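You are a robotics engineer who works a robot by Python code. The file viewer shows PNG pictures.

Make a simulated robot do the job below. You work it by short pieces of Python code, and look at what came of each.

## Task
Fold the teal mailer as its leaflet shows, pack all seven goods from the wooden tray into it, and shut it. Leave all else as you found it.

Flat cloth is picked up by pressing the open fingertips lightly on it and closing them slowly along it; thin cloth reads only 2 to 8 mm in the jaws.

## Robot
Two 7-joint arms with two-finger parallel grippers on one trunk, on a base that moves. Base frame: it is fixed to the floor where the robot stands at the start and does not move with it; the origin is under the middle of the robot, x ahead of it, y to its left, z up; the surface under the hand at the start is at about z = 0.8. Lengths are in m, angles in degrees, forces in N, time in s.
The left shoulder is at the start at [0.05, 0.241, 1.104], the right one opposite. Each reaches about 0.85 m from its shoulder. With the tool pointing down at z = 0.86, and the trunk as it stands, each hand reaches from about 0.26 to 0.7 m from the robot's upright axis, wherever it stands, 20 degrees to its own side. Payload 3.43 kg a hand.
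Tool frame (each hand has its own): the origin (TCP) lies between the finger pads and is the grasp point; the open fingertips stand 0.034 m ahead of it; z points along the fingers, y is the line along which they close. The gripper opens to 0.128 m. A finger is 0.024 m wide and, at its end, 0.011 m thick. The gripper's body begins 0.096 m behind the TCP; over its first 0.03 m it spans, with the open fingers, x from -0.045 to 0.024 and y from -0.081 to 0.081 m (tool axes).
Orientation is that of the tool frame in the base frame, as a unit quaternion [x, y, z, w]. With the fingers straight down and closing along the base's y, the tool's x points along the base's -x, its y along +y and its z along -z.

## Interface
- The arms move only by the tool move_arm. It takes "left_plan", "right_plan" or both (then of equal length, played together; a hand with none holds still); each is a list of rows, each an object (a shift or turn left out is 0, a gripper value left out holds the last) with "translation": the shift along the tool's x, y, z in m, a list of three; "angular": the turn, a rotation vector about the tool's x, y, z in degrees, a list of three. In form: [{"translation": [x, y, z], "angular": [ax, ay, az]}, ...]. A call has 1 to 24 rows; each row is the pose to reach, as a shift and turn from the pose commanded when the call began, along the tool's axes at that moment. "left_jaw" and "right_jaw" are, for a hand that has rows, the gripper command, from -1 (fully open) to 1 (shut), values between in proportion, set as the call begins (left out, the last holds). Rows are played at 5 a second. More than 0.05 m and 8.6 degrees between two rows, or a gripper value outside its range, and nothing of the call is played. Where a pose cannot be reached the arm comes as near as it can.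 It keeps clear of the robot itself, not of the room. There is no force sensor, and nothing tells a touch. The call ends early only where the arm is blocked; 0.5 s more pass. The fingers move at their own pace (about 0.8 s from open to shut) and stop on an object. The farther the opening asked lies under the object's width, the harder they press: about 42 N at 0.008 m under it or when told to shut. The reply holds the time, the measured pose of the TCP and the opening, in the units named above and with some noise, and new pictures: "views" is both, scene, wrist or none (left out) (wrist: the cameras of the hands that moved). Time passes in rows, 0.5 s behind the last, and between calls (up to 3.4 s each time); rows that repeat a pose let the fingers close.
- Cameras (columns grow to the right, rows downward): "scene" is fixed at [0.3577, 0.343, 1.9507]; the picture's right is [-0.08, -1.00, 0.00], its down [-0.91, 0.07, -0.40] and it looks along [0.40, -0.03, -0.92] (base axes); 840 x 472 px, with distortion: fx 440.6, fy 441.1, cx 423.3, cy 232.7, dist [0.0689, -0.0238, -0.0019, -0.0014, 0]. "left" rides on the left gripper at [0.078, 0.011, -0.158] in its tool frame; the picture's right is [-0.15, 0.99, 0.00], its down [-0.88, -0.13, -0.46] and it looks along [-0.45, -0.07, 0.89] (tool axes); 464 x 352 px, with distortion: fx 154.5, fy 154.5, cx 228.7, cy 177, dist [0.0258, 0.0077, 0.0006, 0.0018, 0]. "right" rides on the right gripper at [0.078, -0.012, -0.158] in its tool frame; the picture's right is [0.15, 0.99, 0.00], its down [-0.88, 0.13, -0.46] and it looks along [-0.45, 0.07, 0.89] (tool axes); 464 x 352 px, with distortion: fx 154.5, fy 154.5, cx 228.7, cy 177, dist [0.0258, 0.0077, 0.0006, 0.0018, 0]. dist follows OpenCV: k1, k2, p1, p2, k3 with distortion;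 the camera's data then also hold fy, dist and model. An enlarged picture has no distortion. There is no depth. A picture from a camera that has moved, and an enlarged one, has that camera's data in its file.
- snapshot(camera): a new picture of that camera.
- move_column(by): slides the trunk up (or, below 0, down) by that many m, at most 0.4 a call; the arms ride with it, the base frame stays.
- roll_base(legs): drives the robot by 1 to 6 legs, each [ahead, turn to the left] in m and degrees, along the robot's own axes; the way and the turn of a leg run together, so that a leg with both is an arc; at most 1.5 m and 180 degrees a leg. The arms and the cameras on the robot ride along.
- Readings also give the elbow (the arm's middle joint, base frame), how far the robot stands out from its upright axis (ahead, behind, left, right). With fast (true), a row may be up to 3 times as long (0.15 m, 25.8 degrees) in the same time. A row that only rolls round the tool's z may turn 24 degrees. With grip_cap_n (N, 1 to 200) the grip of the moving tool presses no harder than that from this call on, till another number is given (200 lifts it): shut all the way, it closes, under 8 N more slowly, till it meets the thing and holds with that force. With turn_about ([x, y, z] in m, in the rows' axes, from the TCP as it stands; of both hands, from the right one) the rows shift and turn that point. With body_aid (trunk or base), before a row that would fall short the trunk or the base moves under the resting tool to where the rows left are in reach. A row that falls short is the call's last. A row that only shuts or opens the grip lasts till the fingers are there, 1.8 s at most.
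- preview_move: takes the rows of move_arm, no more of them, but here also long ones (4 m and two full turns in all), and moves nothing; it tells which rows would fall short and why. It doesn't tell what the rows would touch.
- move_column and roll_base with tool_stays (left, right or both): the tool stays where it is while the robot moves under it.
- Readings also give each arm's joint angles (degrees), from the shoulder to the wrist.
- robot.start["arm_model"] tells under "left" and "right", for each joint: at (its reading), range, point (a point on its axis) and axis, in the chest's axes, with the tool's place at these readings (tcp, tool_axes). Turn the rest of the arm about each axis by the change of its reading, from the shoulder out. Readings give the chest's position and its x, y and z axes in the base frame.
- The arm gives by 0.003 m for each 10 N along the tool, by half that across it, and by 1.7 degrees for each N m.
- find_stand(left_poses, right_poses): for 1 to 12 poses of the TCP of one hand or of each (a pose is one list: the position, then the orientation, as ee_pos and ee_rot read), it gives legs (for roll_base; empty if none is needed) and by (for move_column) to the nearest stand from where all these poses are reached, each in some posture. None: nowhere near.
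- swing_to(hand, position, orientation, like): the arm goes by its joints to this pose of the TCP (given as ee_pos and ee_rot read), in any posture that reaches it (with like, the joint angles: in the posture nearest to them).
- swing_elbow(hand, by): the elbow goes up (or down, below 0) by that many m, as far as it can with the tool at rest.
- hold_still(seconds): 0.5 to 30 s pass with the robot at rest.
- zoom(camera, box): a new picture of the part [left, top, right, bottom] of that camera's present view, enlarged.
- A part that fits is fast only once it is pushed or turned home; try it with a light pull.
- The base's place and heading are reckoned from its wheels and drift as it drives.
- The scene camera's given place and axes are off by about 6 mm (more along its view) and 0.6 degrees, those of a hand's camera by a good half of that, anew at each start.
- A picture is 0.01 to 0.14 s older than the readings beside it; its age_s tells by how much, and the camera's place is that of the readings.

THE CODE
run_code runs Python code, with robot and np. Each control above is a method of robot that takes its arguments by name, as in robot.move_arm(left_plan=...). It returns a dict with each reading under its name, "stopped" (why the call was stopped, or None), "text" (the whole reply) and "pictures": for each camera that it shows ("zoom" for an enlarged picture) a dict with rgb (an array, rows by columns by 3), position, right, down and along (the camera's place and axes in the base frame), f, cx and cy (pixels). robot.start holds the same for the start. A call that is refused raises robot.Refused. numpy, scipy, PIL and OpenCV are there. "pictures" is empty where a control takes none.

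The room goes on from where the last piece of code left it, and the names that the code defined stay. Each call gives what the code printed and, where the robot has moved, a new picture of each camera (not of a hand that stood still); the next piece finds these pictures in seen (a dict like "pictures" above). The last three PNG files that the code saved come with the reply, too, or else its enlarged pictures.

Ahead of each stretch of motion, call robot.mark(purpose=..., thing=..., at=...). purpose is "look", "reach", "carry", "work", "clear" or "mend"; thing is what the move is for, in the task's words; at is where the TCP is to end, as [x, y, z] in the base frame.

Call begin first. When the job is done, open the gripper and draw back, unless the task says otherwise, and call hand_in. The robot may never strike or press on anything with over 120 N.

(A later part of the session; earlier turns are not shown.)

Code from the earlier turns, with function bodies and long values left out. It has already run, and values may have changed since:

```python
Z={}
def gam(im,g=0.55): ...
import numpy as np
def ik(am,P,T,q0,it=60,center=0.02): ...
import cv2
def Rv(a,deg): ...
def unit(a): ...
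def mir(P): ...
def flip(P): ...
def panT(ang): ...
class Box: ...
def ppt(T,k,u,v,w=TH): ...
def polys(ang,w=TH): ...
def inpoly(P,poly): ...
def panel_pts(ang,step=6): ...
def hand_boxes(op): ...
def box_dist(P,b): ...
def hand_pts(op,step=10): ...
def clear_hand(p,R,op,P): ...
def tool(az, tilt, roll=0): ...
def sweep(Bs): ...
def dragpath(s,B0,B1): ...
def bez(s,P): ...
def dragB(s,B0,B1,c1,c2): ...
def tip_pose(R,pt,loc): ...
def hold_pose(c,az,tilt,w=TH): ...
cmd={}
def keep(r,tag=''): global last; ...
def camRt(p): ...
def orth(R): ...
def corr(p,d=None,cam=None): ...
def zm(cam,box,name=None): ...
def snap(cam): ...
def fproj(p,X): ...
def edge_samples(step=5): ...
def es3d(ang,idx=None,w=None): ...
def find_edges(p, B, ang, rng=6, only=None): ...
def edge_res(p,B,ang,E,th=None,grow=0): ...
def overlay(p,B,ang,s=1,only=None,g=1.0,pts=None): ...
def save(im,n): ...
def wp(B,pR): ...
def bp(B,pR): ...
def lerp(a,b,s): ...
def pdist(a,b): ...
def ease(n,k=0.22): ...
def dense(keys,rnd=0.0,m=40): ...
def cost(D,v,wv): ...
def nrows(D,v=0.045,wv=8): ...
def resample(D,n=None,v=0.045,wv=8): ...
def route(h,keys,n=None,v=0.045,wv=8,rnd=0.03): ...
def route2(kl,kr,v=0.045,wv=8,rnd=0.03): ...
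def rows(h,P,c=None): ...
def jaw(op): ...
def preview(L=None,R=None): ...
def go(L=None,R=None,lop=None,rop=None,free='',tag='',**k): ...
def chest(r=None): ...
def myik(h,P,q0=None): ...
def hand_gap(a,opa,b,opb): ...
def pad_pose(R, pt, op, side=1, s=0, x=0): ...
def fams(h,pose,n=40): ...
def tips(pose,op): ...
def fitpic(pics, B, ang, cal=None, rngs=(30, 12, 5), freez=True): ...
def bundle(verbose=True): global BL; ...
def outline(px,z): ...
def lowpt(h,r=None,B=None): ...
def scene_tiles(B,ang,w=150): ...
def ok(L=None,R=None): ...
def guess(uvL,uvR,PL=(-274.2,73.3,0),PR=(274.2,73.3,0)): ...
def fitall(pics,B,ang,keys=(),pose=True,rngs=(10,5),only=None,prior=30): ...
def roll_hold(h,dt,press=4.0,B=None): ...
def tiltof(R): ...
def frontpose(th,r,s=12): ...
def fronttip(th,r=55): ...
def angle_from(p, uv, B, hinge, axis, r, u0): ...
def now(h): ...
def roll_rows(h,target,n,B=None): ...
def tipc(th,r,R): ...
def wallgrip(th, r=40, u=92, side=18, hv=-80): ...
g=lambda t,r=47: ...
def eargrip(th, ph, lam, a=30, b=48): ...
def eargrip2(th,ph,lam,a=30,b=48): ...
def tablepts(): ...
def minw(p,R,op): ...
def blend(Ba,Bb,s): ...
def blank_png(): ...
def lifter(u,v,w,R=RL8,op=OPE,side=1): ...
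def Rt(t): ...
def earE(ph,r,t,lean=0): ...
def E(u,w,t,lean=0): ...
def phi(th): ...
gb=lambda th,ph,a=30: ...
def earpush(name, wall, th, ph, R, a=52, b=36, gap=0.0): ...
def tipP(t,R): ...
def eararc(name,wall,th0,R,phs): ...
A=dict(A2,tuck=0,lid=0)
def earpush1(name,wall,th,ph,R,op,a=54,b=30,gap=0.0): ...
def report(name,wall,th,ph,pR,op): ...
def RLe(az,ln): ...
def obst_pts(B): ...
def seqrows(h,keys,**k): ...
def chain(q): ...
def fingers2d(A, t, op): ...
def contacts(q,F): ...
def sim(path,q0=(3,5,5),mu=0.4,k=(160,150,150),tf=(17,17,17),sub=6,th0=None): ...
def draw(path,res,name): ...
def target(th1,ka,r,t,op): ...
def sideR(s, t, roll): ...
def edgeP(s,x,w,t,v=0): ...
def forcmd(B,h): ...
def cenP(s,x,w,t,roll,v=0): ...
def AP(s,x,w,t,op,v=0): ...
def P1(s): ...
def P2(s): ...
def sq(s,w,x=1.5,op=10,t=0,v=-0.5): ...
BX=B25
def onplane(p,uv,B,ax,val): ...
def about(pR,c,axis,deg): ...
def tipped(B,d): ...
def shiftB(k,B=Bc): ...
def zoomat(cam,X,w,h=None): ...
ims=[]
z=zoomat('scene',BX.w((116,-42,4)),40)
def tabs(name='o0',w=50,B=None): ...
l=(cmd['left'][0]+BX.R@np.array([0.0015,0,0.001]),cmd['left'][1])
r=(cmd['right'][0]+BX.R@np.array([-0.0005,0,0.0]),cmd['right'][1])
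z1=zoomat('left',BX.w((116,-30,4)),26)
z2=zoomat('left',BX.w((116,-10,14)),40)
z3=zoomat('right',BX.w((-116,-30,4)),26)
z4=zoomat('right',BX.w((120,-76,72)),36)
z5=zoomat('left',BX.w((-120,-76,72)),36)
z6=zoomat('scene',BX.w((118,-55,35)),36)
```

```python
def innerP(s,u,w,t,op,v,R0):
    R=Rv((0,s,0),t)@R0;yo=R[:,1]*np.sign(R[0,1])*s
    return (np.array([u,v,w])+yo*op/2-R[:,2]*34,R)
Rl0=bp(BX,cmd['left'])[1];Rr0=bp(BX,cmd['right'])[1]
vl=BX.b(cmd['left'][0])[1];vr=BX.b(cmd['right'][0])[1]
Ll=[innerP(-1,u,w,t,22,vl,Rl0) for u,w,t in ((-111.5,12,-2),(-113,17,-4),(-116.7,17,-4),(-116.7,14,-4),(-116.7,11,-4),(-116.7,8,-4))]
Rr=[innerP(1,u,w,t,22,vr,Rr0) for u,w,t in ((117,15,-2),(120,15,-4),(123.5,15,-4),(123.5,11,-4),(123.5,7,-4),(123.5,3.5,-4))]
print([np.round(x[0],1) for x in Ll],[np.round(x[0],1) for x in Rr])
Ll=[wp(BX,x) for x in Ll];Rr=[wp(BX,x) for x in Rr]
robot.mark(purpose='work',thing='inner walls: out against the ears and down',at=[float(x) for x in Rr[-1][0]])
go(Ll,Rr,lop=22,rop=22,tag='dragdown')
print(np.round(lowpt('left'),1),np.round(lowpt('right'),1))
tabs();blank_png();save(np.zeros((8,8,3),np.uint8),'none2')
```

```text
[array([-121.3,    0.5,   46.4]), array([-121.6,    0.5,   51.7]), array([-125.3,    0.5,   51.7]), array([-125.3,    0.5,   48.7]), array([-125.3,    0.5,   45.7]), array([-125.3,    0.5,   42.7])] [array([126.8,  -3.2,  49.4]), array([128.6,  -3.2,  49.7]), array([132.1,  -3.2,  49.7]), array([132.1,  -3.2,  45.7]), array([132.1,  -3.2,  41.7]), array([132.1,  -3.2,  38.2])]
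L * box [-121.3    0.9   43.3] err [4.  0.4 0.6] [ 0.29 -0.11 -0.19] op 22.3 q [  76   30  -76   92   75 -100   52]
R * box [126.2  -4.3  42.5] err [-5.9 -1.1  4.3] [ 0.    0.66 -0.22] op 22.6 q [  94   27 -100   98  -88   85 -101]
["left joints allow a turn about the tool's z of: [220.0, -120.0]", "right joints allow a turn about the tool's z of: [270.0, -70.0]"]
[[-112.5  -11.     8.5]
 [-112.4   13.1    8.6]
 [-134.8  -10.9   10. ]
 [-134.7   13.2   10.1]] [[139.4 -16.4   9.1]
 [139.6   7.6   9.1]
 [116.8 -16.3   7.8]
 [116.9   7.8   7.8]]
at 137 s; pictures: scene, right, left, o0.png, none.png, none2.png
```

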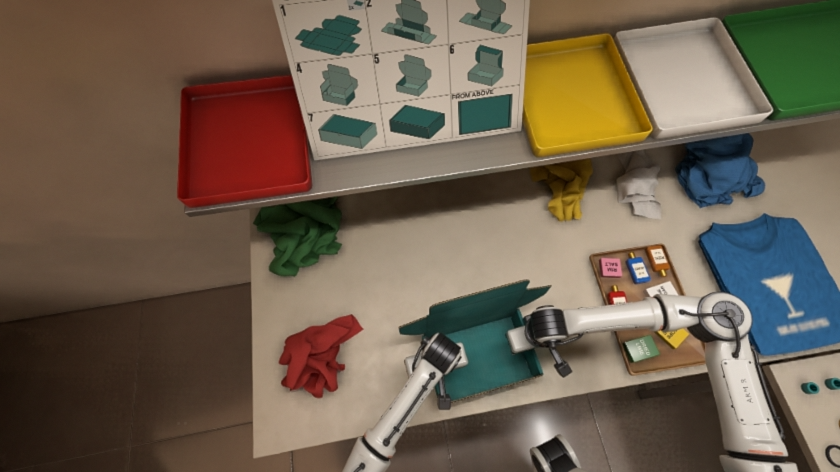

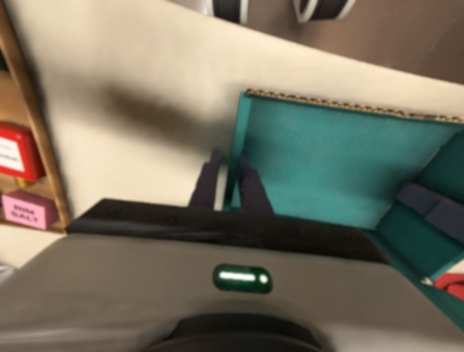

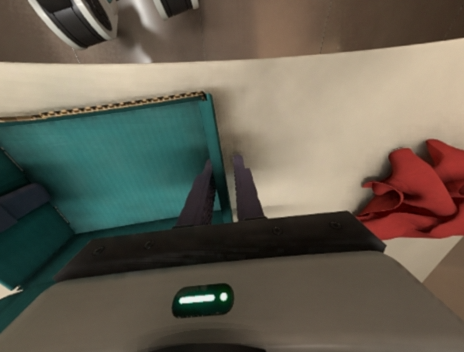

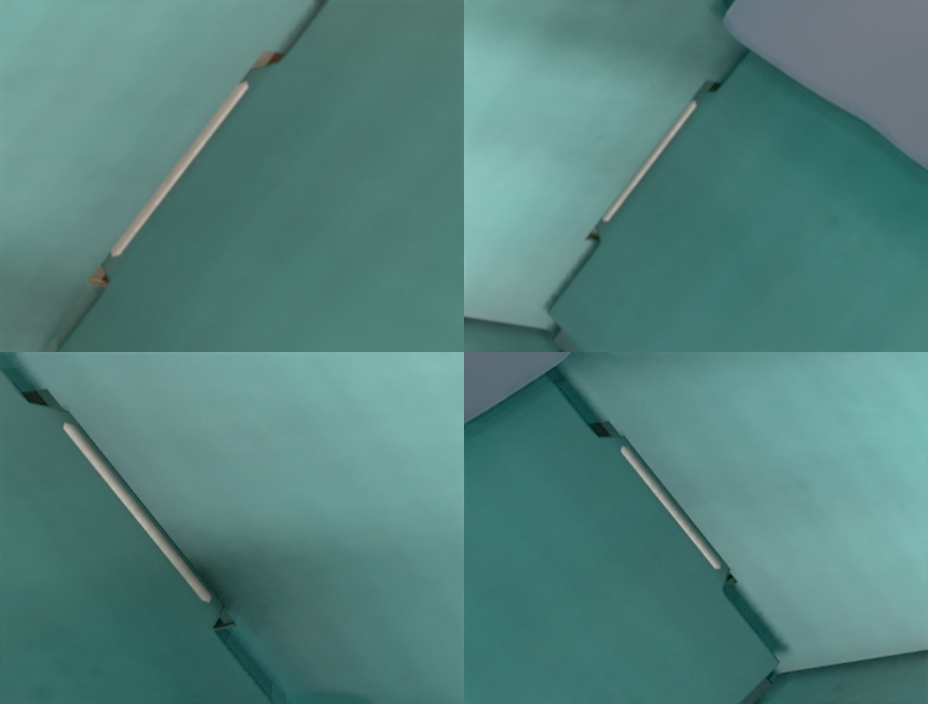

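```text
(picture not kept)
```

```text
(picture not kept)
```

```python
z1=zoomat('left',BX.w((116,-30,4)),26);z2=zoomat('left',BX.w((116,-14,14)),40)
z3=zoomat('left',BX.w((116,-57,4)),26);z4=zoomat('right',BX.w((120,-76,72)),36)
save(np.vstack([np.hstack([cv2.resize(gam(z['rgb'],0.55),(464,352)) for z in zz]) for zz in ((z1,z2),(z3,z4))]),'o0')
z5=zoomat('right',BX.w((120,-16,20)),60);z6=zoomat('scene',BX.w((118,-55,35)),36)
save(np.hstack([cv2.resize(gam(z5['rgb'],0.55),(464,352)),cv2.resize(gam(z6['rgb'],0.55),(626,352))]),'o1');blank_png()
```

```text
at 137 s; pictures: o0.png, o1.png, none.png
```

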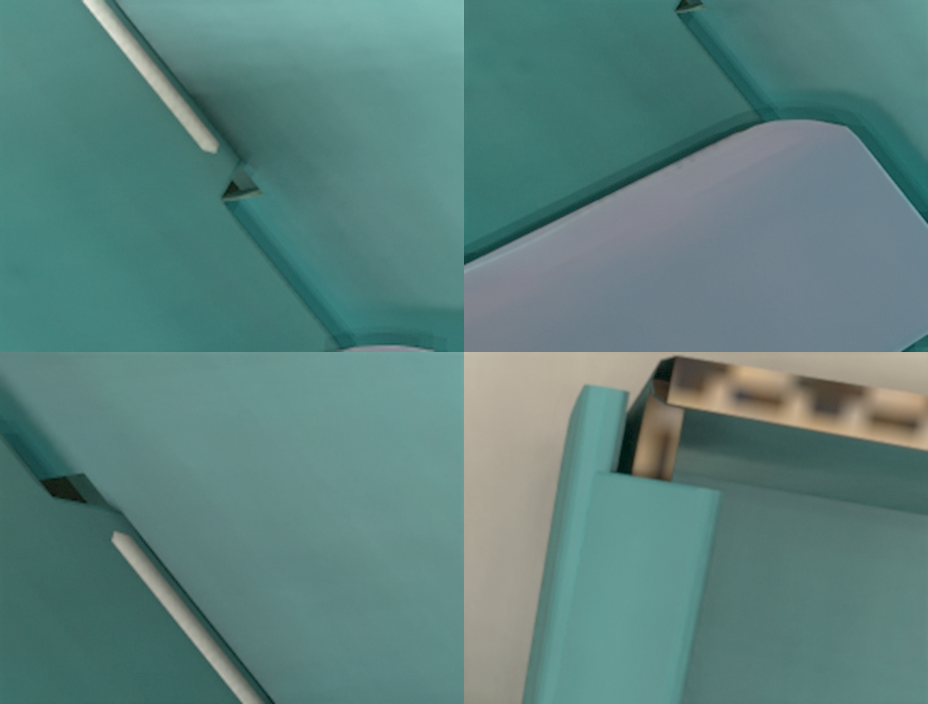

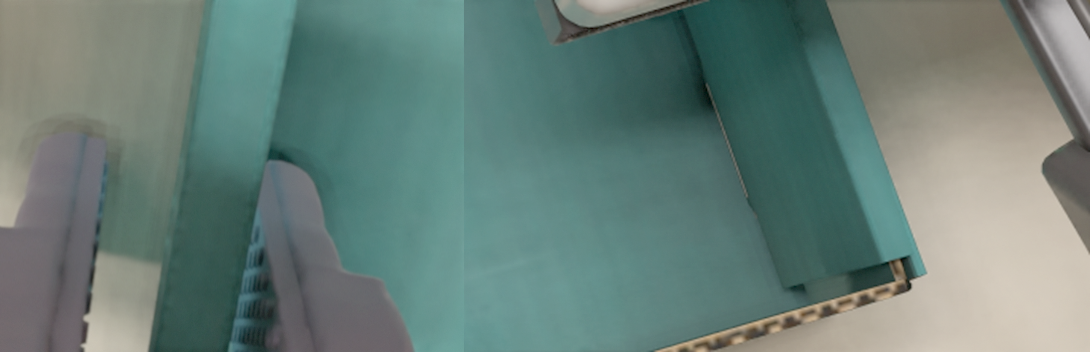

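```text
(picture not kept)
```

```python
Ll=[innerP(-1,u,w,t,22,vl,Rl0) for u,w,t in ((-113,11,-3.5),(-109,14,-2),(-108,20,0))]
Rr=[innerP(1,u,w,t,22,vr,Rr0) for u,w,t in ((118,7,-3.5),(112.5,10,-2),(111,17,0))]
Ll=[wp(BX,x) for x in Ll];Rr=[wp(BX,x) for x in Rr]
robot.mark(purpose='reach',thing='tops of the side walls',at=[float(x) for x in Rr[-1][0]])
go(Ll,Rr,tag='ease')
print(np.round(lowpt('left'),1),np.round(lowpt('right'),1))
tabs();
z5=zoomat('right',BX.w((120,-16,20)),60);z6=zoomat('scene',BX.w((118,-55,35)),36)
save(np.hstack([cv2.resize(gam(z5['rgb'],0.55),(464,352)),cv2.resize(gam(z6['rgb'],0.55),(626,352))]),'o1');blank_png()
```

```text
L * box [-121.3    0.6   50.9] err [-2.2  0.1 -3.1] [ 0.06  0.57 -0.08] op 21.8 q [  75   31  -74   93   77 -100   51]
R * box [121.3  -4.9  52.3] err [-0.7 -1.7  1.3] [-0.14 -0.22  0.01] op 21.6 q [  94   28  -98   99  -87   83 -101]
["left joints allow a turn about the tool's z of: [220.0, -120.0]", "right joints allow a turn about the tool's z of: [270.0, -70.0]"]
[[-110.7  -11.5   16.6]
 [-110.6   12.6   16.7]
 [-132.6  -11.3   16.8]
 [-132.5   12.7   16.9]] [[132.3 -17.1  18.2]
 [132.3   7.   18.2]
 [110.6 -17.   18.1]
 [110.7   7.1  18.1]]
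at 138 s; pictures: scene, right, left, o0.png, o1.png, none.png
```

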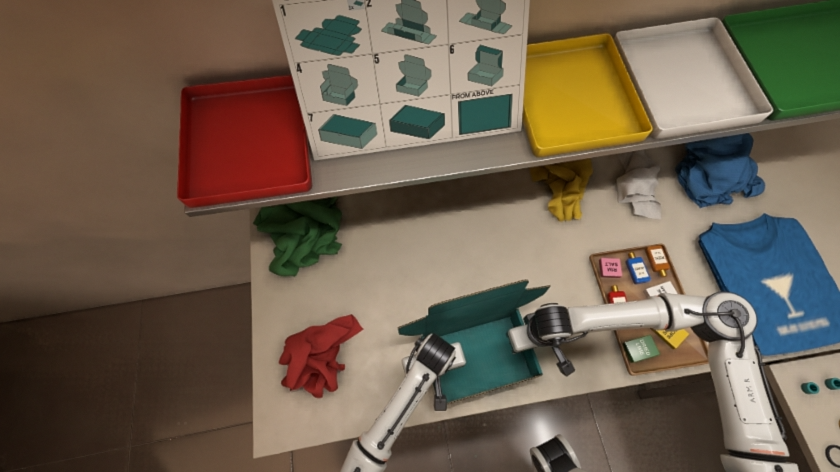

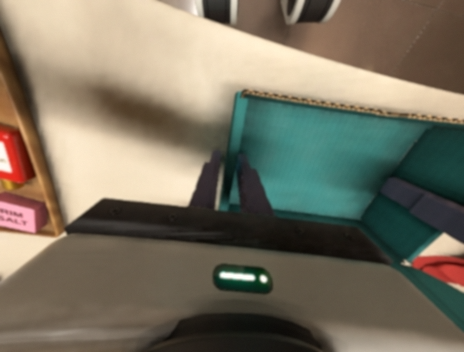

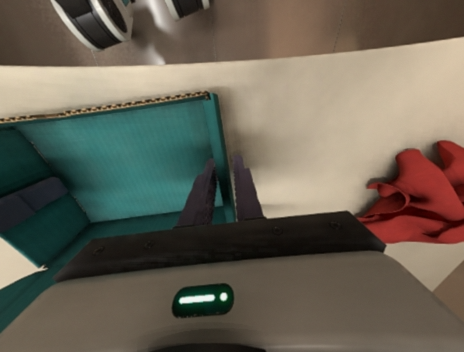

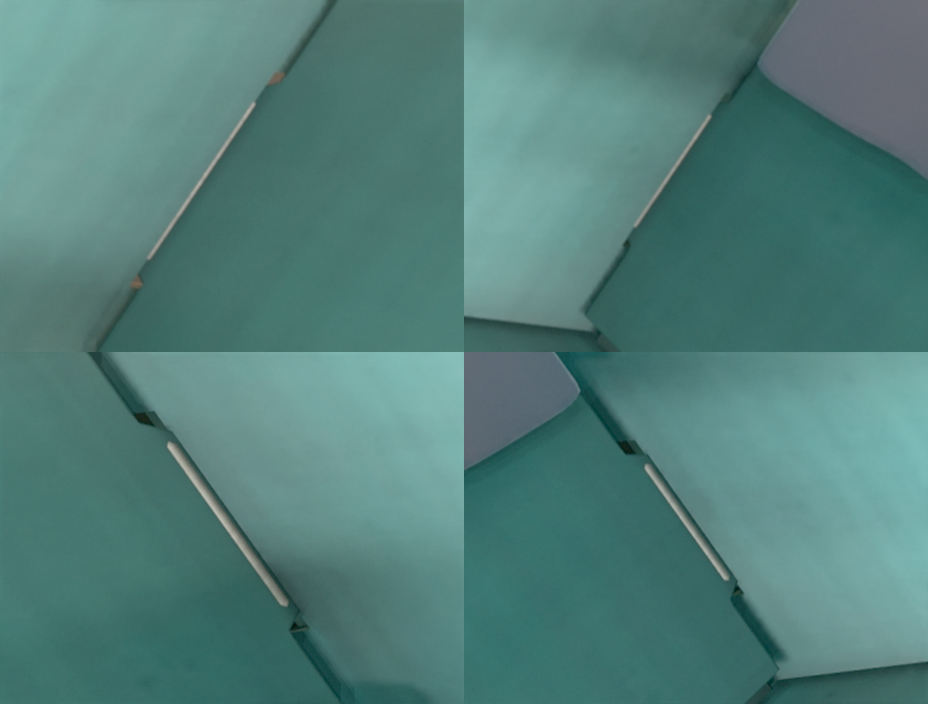

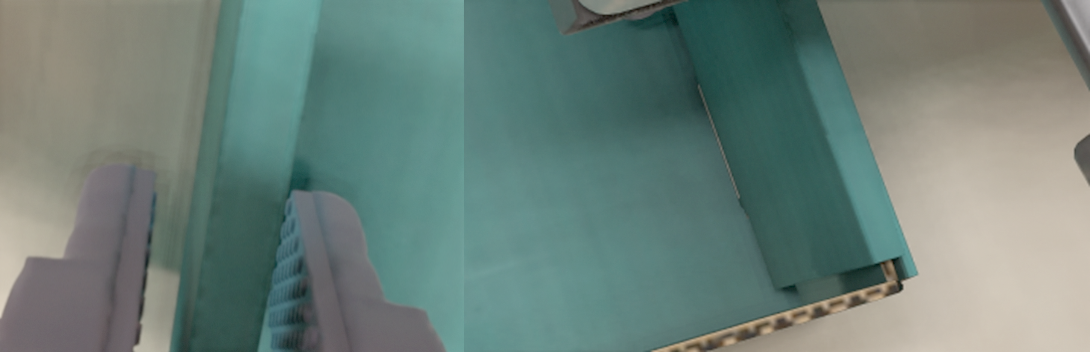

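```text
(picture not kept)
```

```python
def topP(u,v,w,R0): return wp(BX,(np.array([u,v,w+34.]),R0))
Ll,Rr=route2([topP(-118.5,vl,92,Rl0)],[topP(121.5,vr,89,Rr0)],v=0.03)
go(Ll,Rr,tag='up')
robot.mark(purpose='work',thing='tops of the side walls: press the tabs home',at=[float(x) for x in topP(120.7,vr+2,66,Rr0)[0]])
Ll=[topP(-117.8,vl,w,Rl0) for w in (93,88,81,75,70.5)];Rr=[topP(120.7,vr+3,w,Rr0) for w in (90,85,78,71,66)]
go(Ll,Rr,lop=0,rop=0,tag='presstop')
print(np.round(lowpt('left'),1),np.round(lowpt('right'),1))
tabs();
z5=zoomat('right',BX.w((120,-40,70)),110);z6=zoomat('scene',BX.w((118,-55,35)),36)
save(np.hstack([cv2.resize(gam(z5['rgb'],0.55),(464,352)),cv2.resize(gam(z6['rgb'],0.55),(626,352))]),'o1');blank_png()
```

```text
L * box [-121.9    1.8  123.2] err [-3.4  1.3 -2.8] [ 0.06  0.57 -0.08] op 21.8 q [  86   31  -75   92   86 -103   52]
R * box [121.3  -2.5 120.9] err [-0.2  0.7 -2.1] [-0.15 -0.33  0.01] op 21.6 q [ 101   28  -95   98  -80   89 -102]
["left joints allow a turn about the tool's z of: [220.0, -120.0]", "right joints allow a turn about the tool's z of: [280.0, -70.0]"]
L * box [-117.6   -0.3  110.9] err [ 0.2 -0.8  6.4] [ 0.52  0.52 -0.08] op 0.1 q [  84   31  -75   93   85 -102   52]
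R * box [120.1  -1.4 112.3] err [-0.6 -1.2 12.3] [ 0.32 -0.26 -0.22] op 0.5 q [ 100   28  -95   98  -82   88 -102]
["left joints allow a turn about the tool's z of: [220.0, -120.0]", "right joints allow a turn about the tool's z of: [280.0, -70.0]"]
[[-118.   -12.    76.7]
 [-117.8   12.1   76.9]
 [-118.1  -12.    76.7]
 [-117.9   12.1   76.9]] [[120.4 -13.2  78.2]
 [120.6  10.8  78.3]
 [119.9 -13.2  78.2]
 [120.1  10.8  78.3]]
at 140 s; pictures: scene, right, left, o0.png, o1.png, none.png
```

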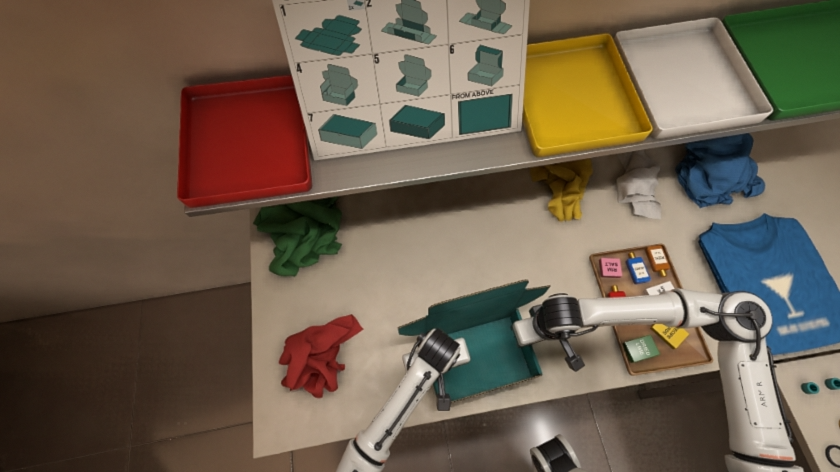

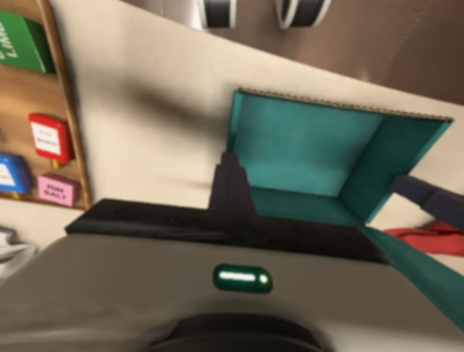

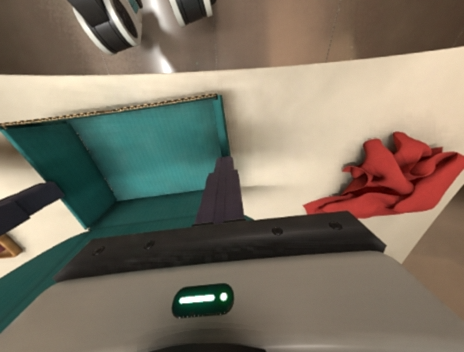

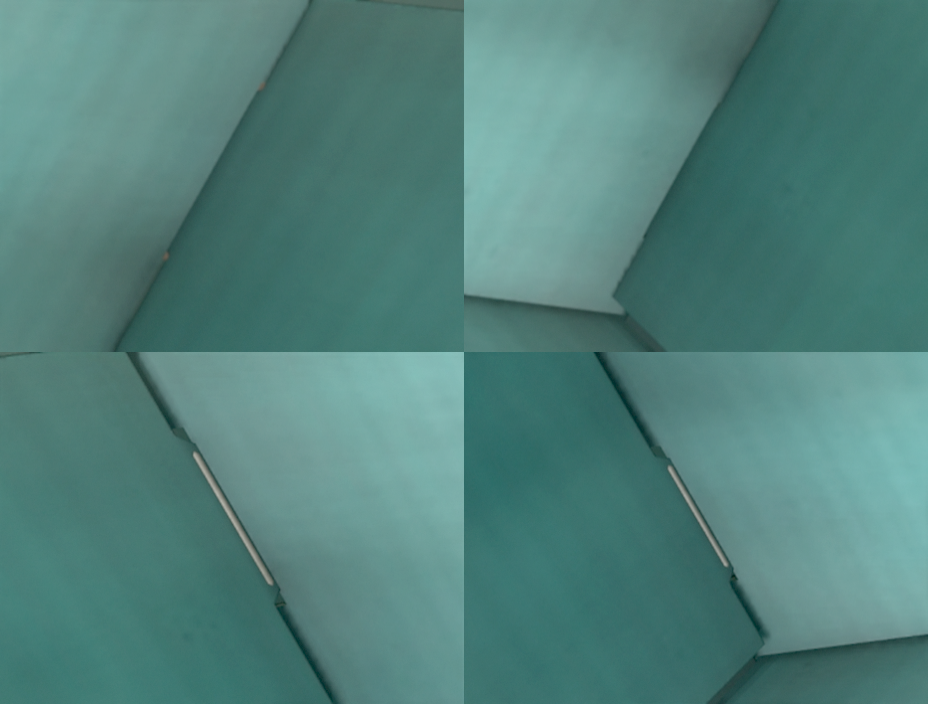

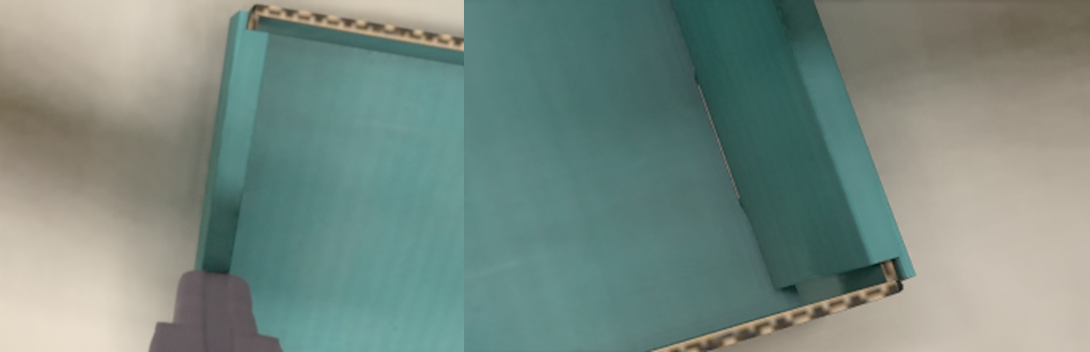

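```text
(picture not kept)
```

```python
A.update(outR=90,stripR=90,inR=90,earFR=90,earBR=90,front=88,back=88,lid=0)
pics=scene_tiles(BX,A)
Bn,An=fitall(pics,BX,A,keys=('back','lid'),pose=True)
pp=panel_pts(A);allP=np.vstack(list(pp.values()))
def pushP(u,w,t,v=0):
    R=Rv((0,-1,0),t)@Rl0;yo=R[:,1]*np.sign(R[0,1])
    return (np.array([u,v,w])-yo*11-R[:,2]*34,R)
kl=[(np.array([-116,0.5,92+34.]),Rl0),pushP(-70,96,10),pushP(60,44,38),pushP(108,21,40),pushP(115,21,40)]
Ll=route('left',[wp(BX,k) for k in kl],v=0.04,wv=7,rnd=0.03);print(len(Ll))
for r in Ll:
    b=bp(BX,r);print(np.round(b[0]+b[1][:,2]*34),clear_hand(b[0],b[1],1,allP),hand_gap(r,1,cmd['right'],1))
print(ok(Ll),np.round(myik('left',Ll)[[0,-1]]))
```

```text
Box(0.5001,0.1903,11.41,0.8000,0.9970) {'front': 88.0, 'back': 90.4, 'lid': -2.9, 'earBR': 90.0, 'earBL': 90.0, 'earFR': 90.0, 'earFL': 90.0, 'tuck': 0.0, 'dustR': -0.7, 'dustL': -1.4, 'outL': 90.0, 'stripL': 90.0, 'inL': 90.0, 'outR': 90.0, 'stripR': 90.0, 'inR': 90.0} res 1.41 {'lid': 2, 'tuck': 30, 'dustR': 13, 'dustL': 14, 'earFR': 20, 'outR': 19, 'stripR': 13, 'floor': 22, 'front': 2, 'earFL': 7, 'outL': 9, 'stripL': 2}
9
[-115.    0.   86.] (11.7, 'f+0') (99.3, 'body2')
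[-99.   0.  93.] (18.6, 'f+0') (94.1, 'body')
[-70.   0.  88.] (37.5, 'f+0') (82.7, 'body')
[-38.   0.  75.] (38.4, 'mot') (68.4, 'body')
[-5.  0. 61.] (37.5, 'mot') (53.0, 'body')
[28.  0. 47.] (36.7, 'mot') (38.2, 'body')
[61.  0. 32.] (23.9, 'f+0') (26.5, 'body')
[91.  0. 18.] (9.7, 'f+0') (15.9, 'body2')
[107.   0.  14.] (1.9, 'f-0') (7.5, 'body2')
True [[ 94.  32. -87.  92.  94. -95.  52.   0.   0.]
 [ 66.  22. -72.  88.  93. -65.  49.   0.   0.]]
at 140 s; pictures: scene, 634_zoom.png, 635_zoom.png, 636_zoom.png
```

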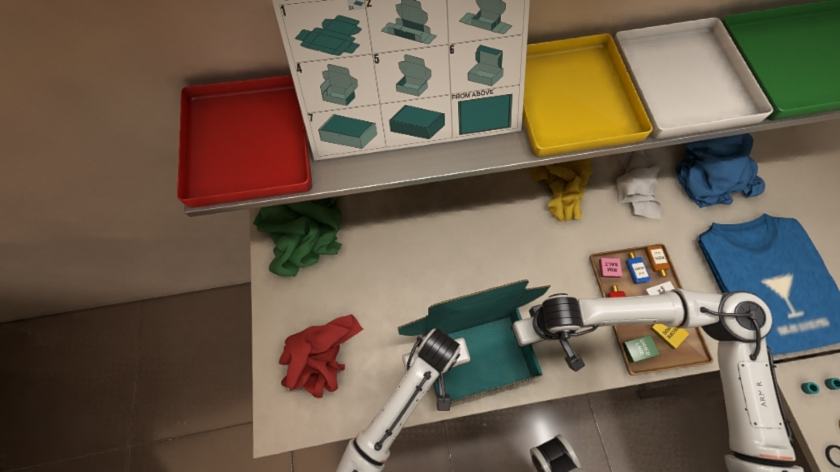

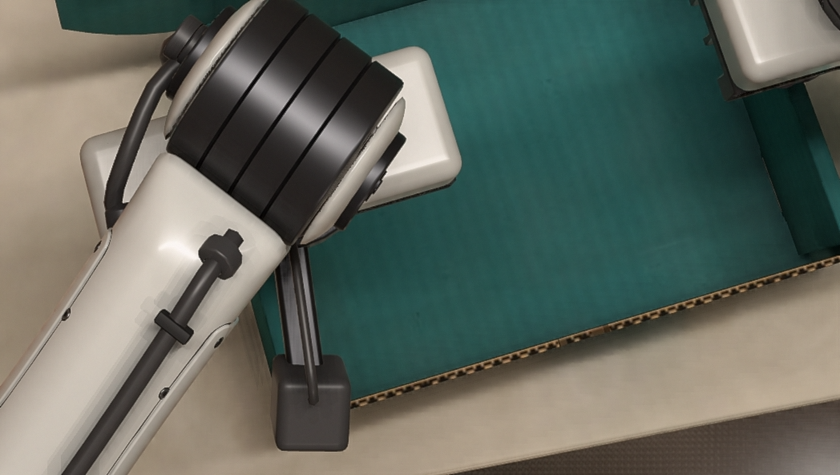

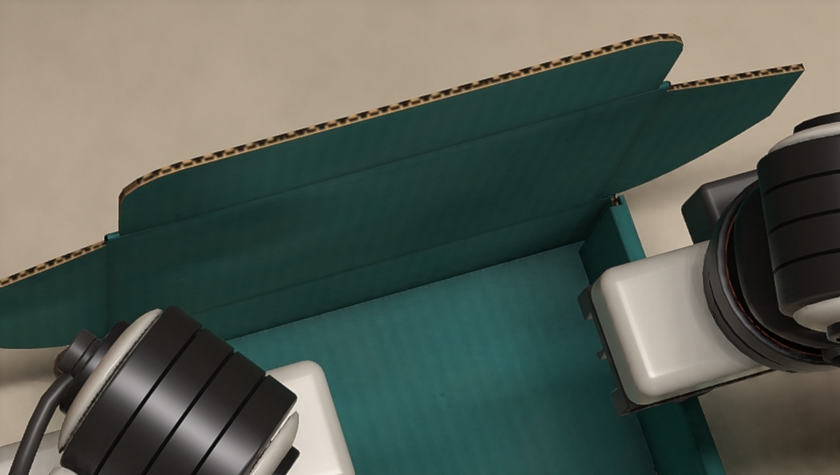

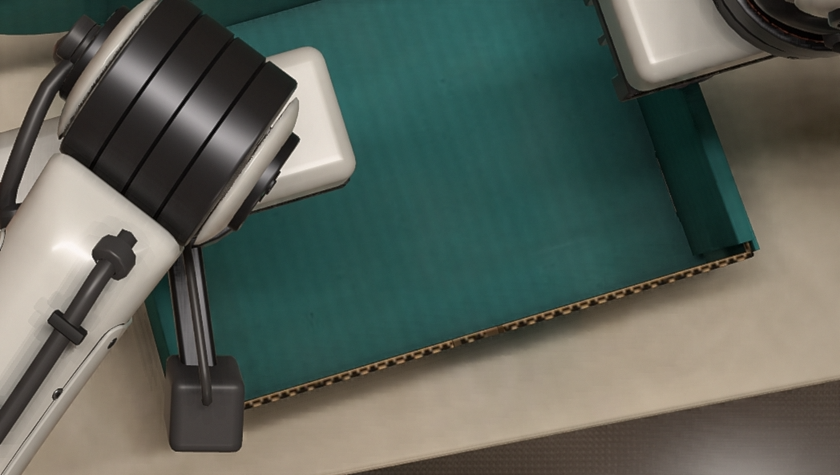

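```python
kl=[(np.array([-116,0.5,93+34.]),Rl0),pushP(-70,98,10),pushP(55,48,44),pushP(100,26,47),pushP(110,25,47)]
Ll=route('left',[wp(BX,k) for k in kl],n=10,v=0.04,wv=7,rnd=0.03)+[wp(BX,pushP(u,25,47)) for u in (115,120,125)]
Rr=[topP(120.7,vr+3,w,Rr0) for w in [67,68,69]+[70]*10]
for r in Ll[-5:]:
    b=bp(BX,r);print(np.round(b[0]+b[1][:,2]*34),clear_hand(b[0],b[1],1,allP),minw(b[0],b[1],1),hand_gap(r,1,Rr[-1],1))
robot.mark(purpose='work',thing='right inner wall: out against the ears while its top is pressed',at=[float(x) for x in Ll[-1][0]])
if ok(Ll,Rr): go(Ll,Rr,tag='pushfoot')
print(np.round(lowpt('left'),1),np.round(lowpt('right'),1))
tabs();
z5=zoomat('right',BX.w((120,-40,70)),110);z6=zoomat('scene',BX.w((118,-55,35)),36)
save(np.hstack([cv2.resize(gam(z5['rgb'],0.55),(464,352)),cv2.resize(gam(z6['rgb'],0.55),(626,352))]),'o1');blank_png()
```

```text
[88.  0. 21.] (11.1, 'f+0') 12.6 (38.6, 'body')
[102.   0.  17.] (7.0, 'f-0') 8.5 (29.5, 'f-1')
[107.   0.  17.] (2.3, 'f-0') 8.5 (25.0, 'f-1')
[112.   0.  17.] (-1.2, 'f-0') 8.5 (20.6, 'f-1')
[117.   0.  17.] (-4.6, 'f-0') 8.5 (16.5, 'f-1')
L * box [86.4  0.6 35.2] err [-6.2  0.5 -4.9] [-0.13  1.45  0.35] op 0.1 q [ 60  23 -66  89  93 -64  45]
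R * box [120.5   0.8 112. ] err [-0.2  1.   8. ] [-0.07 -0.68 -0.34] op 0.5 q [ 100   28  -95   98  -81   89 -102]
["left joints allow a turn about the tool's z of: [210.0, -130.0]", "right joints allow a turn about the tool's z of: [280.0, -70.0]"]
[[110.8 -11.4  11.4]
 [110.7  12.7  11.4]
 [110.8 -11.4  11.3]
 [110.7  12.7  11.3]] [[121.  -11.3  78. ]
 [121.2  12.8  77.9]
 [120.5 -11.3  78. ]
 [120.7  12.8  77.9]]
at 143 s; pictures: scene, left, o0.png, o1.png, none.png
```

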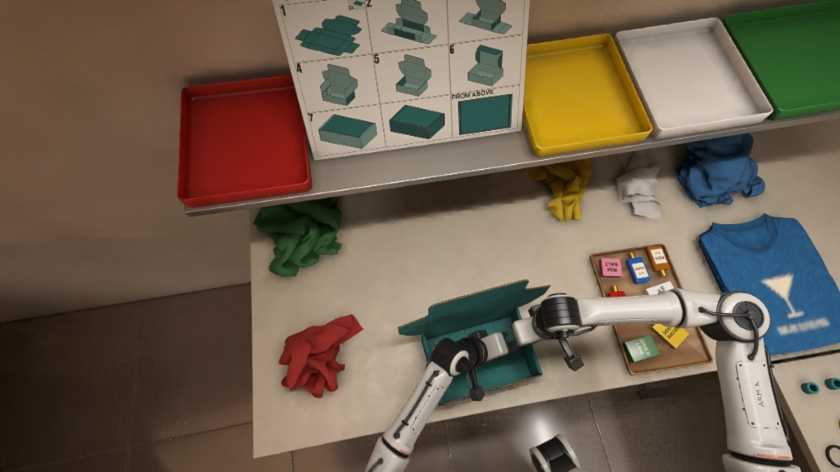

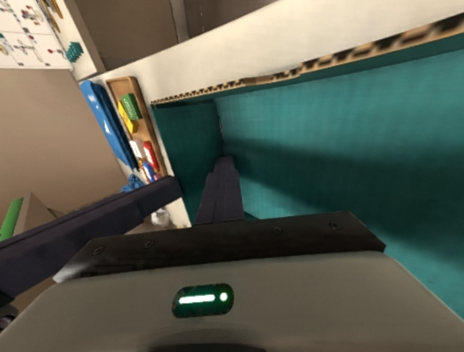

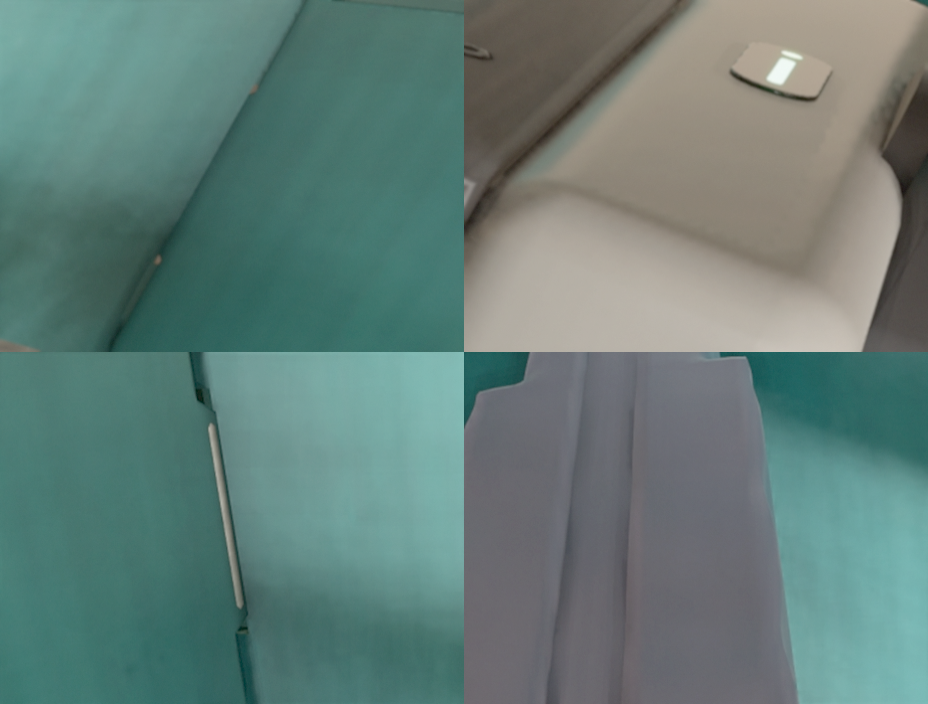

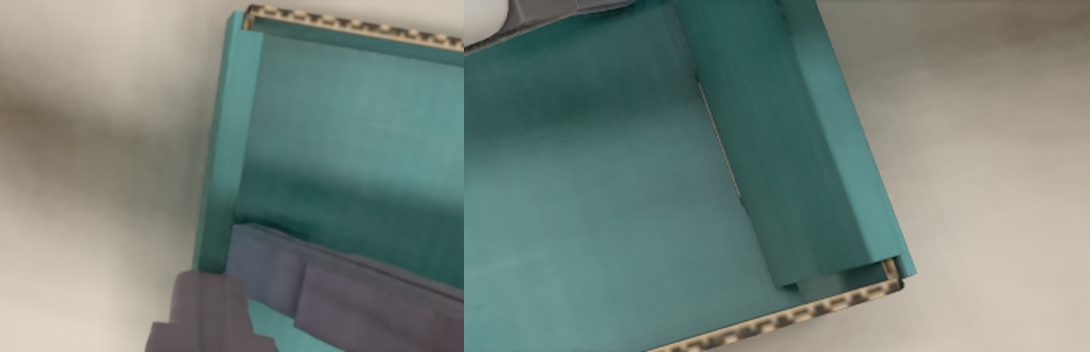

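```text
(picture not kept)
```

```python
z1=zoomat('left',BX.w((116,-20,10)),44);z2=zoomat('left',BX.w((116,-57,4)),26)
z3=zoomat('right',BX.w((114,-12,15)),44);z4=zoomat('scene',BX.w((112,0,15)),30)
save(np.vstack([np.hstack([cv2.resize(gam(z['rgb'],0.5),(464,352)) for z in zz]) for zz in ((z1,z2),(z3,z4))]),'o0')
a=now('left');print(np.round(bp(BX,a)[0],1),np.round(BX.b(a[0]+a[1][:,2]*0.034),1))
a=now('right');print(np.round(bp(BX,a)[0],1),np.round(BX.b(a[0]+a[1][:,2]*0.034),1))
blank_png();save(np.zeros((8,8,3),np.uint8),'none2')
```

```text
[84.7 -0.2 35. ] [109.1  -0.2  11.2]
[121.2  -0.3 112.4] [121.6  -0.2  78.3]
at 143 s; pictures: o0.png, none.png, none2.png
```

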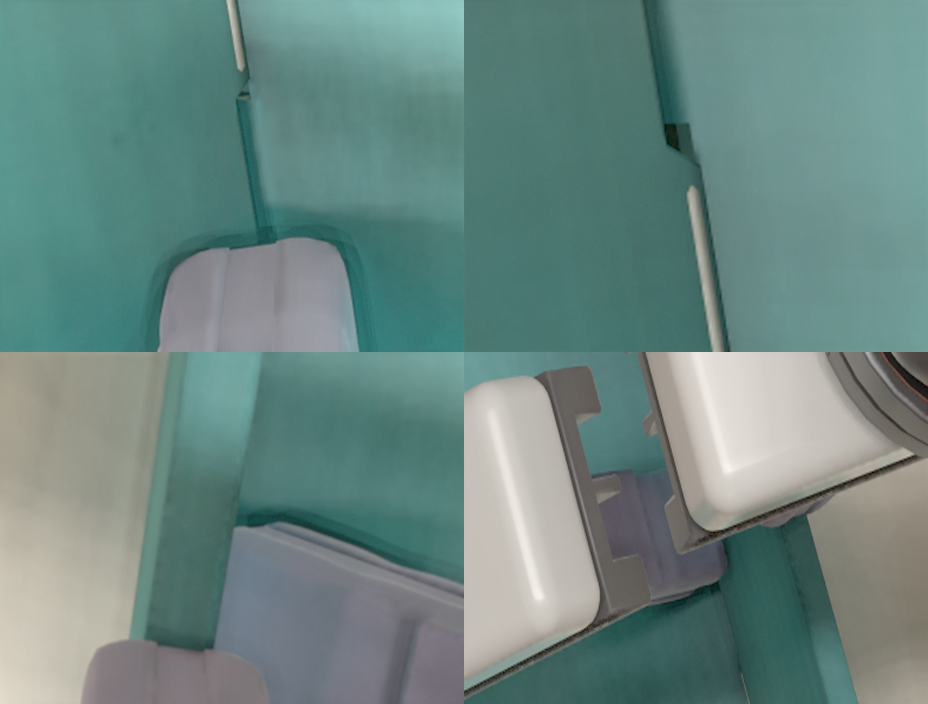

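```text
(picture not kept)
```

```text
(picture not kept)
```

```python
Ll=[wp(BX,pushP(u,w,47)) for u,w in ((126,29),(129,30),(132,30),(134,30))]
Rr=[topP(120.0,vr+3,w,Rr0) for w in [71]*4]
go(Ll,Rr,tag='pushfoot2')
print(np.round(lowpt('left')[0],1),np.round(lowpt('right')[0],1))
z1=zoomat('left',BX.w((116,-20,10)),44);z2=zoomat('left',BX.w((116,-50,4)),30)
z3=zoomat('right',BX.w((120,-40,70)),110);z4=zoomat('scene',BX.w((118,-55,35)),36)
save(np.vstack([np.hstack([cv2.resize(gam(z['rgb'],0.5),(464,352)) for z in zz]) for zz in ((z1,z2),(z3,z4))]),'o0')
blank_png();save(np.zeros((8,8,3),np.uint8),'none2')
```

```text
L * box [95.3  1.7 37.1] err [-6.4  1.6 -8. ] [-0.18  1.97  0.31] op 0.1 q [ 60  22 -67  88  92 -64  46]
R * box [122.5   1.  108.1] err [2.5 1.2 3.1] [ 0.03 -0.81  0.01] op 0.5 q [ 100   28  -95   97  -82   89 -103]
["left joints allow a turn about the tool's z of: [210.0, -130.0]", "right joints allow a turn about the tool's z of: [280.0, -70.0]"]
[119.4 -10.3  13.1] [123.2 -11.   74. ]
at 144 s; pictures: scene, left, o0.png, none.png, none2.png
```

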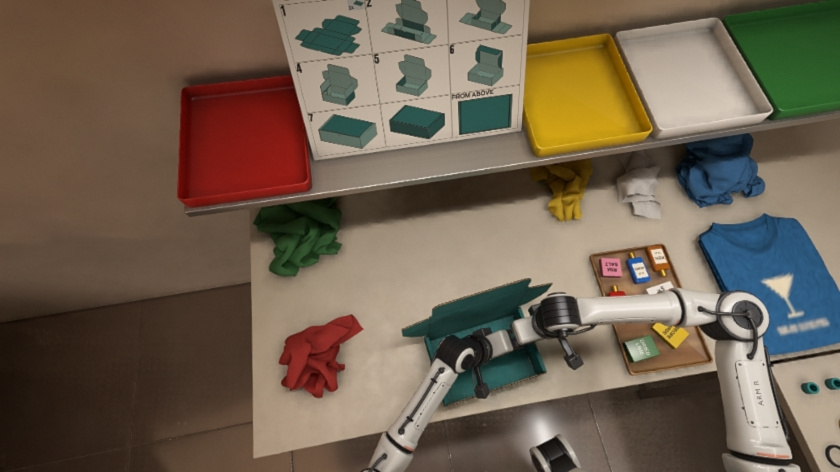

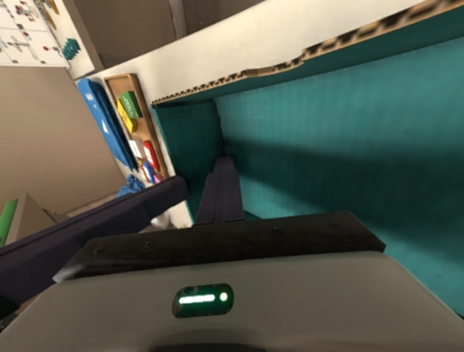

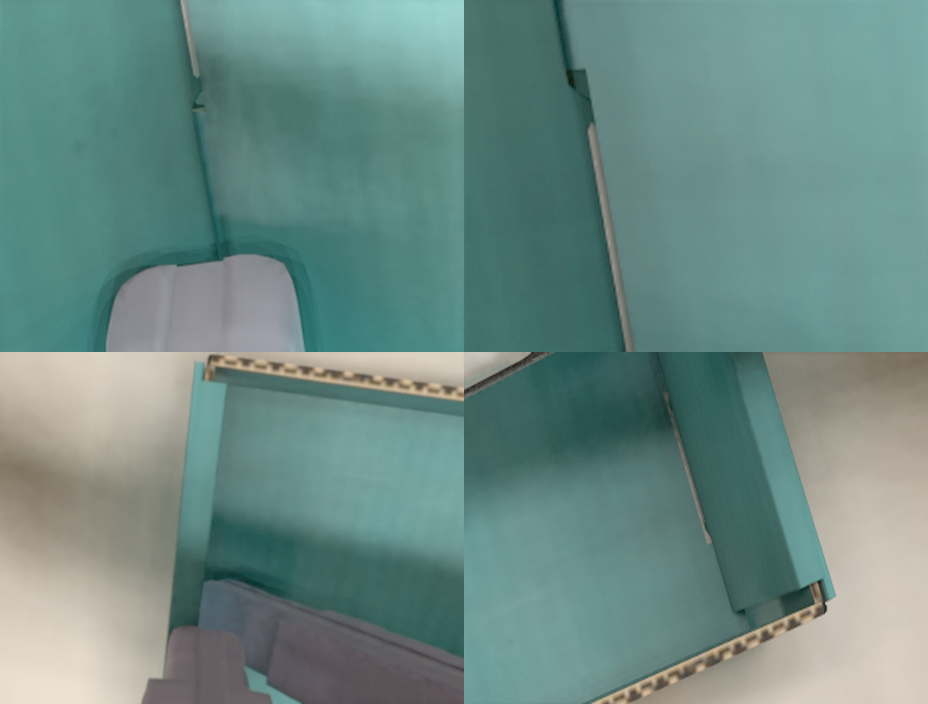

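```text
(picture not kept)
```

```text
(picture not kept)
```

```python
Ll=[wp(BX,pushP(u,w,47)) for u,w in ((132,29),(129,28),(124,29),(118,32))]
Rr=[topP(u,vr+3,w,Rr0) for u,w in ((122,68),(123.5,65),(124,63),(124,63))]
go(Ll,Rr,tag='presstop2')
print(np.round(lowpt('left')[0],1),np.round(lowpt('right')[0],1))
B2=Box(*(BX.w((7,0,0))[:2]),BX.hd,0.8,0.997)
z1=zoomat('left',B2.w((116,-42,4)),44);z2=zoomat('right',B2.w((-116,-42,4)),44)
z3=zoomat('right',B2.w((120,-40,70)),110);z4=zoomat('scene',B2.w((118,-55,35)),36)
save(np.vstack([np.hstack([cv2.resize(gam(z['rgb'],0.5),(464,352)) for z in zz]) for zz in ((z1,z2),(z3,z4))]),'o0')
blank_png();save(np.zeros((8,8,3),np.uint8),'none2')
```

```text
L * box [84.2  0.1 42.7] err [-1.5  0.1 -4.4] [0.2  0.79 0.02] op 0.1 q [ 60  24 -66  89  93 -65  44]
R * box [122.8   0.6 108. ] err [-1.2  0.8 11. ] [0.58 0.05 0.23] op 0.5 q [ 100   28  -95   98  -82   88 -103]
["left joints allow a turn about the tool's z of: [210.0, -130.0]", "right joints allow a turn about the tool's z of: [280.0, -70.0]"]
[108.8 -11.8  19.1] [123.  -11.1  73.8]
at 146 s; pictures: scene, left, o0.png, none.png, none2.png
```

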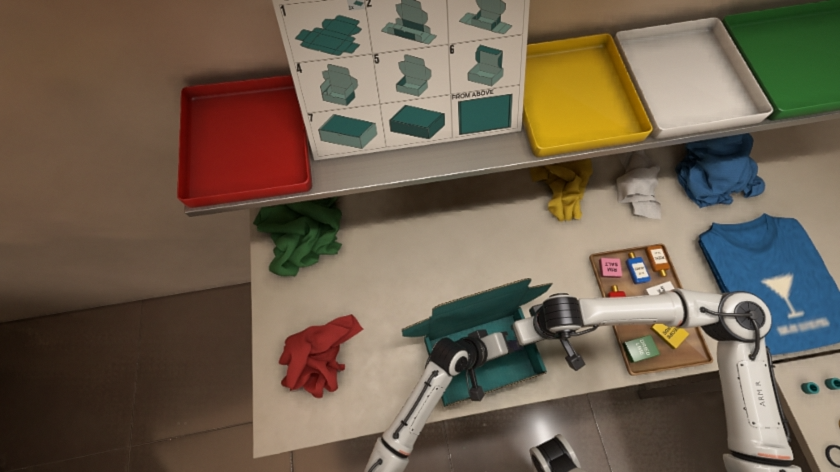

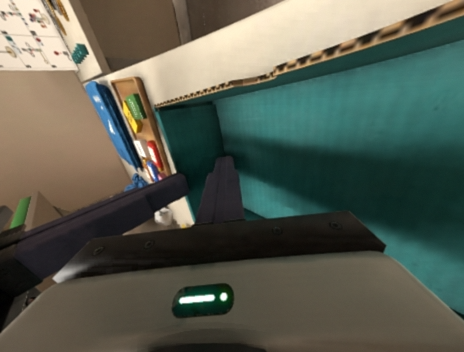

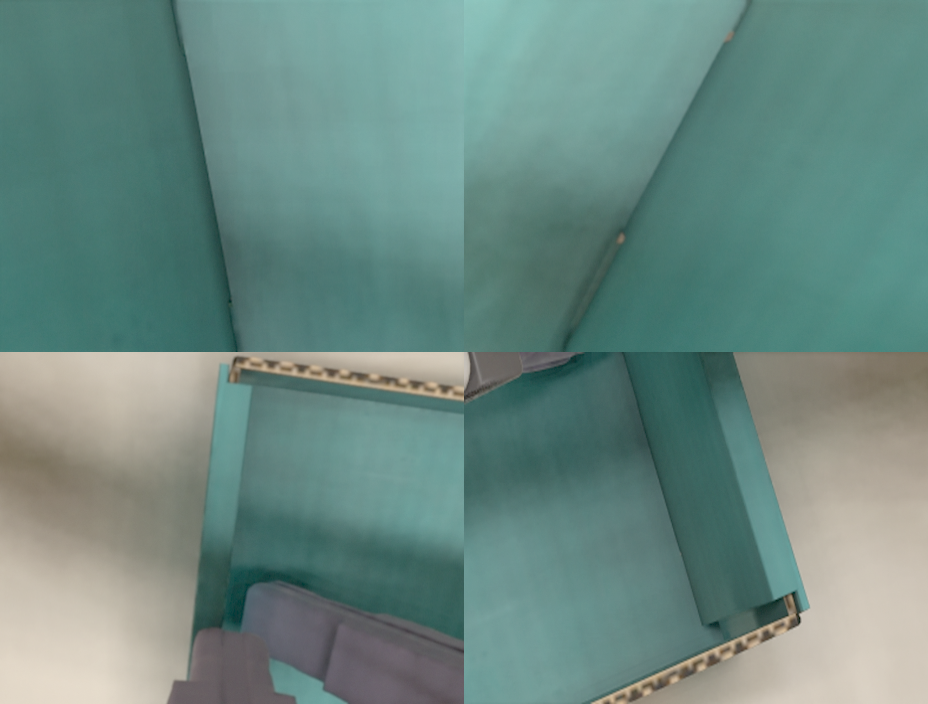

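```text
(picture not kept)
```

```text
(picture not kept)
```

```python
print(list(Z.keys()))
t1=zm('scene',[580,238,700,306]);t2=zm('scene',[600,312,720,380]);t3=zm('right',[0,0,120,220])
save(gam(t1['rgb'],0.8),'o0');save(gam(t2['rgb'],0.8),'o1');save(cv2.resize(gam(t3['rgb'],0.8),None,fx=2,fy=2),'o2')
```

```text
['a', 'b', 'c', 'd', 'e', 'f', 'g', 'h', 'i', 's1', 's2', 's3', 'fl1', 'fl2', 'under', 'under2', 't1', 't2', 't3', 'fr1', 'fr2', 'sfl', 'sfr']
at 146 s; pictures: o0.png, o1.png, o2.png
```

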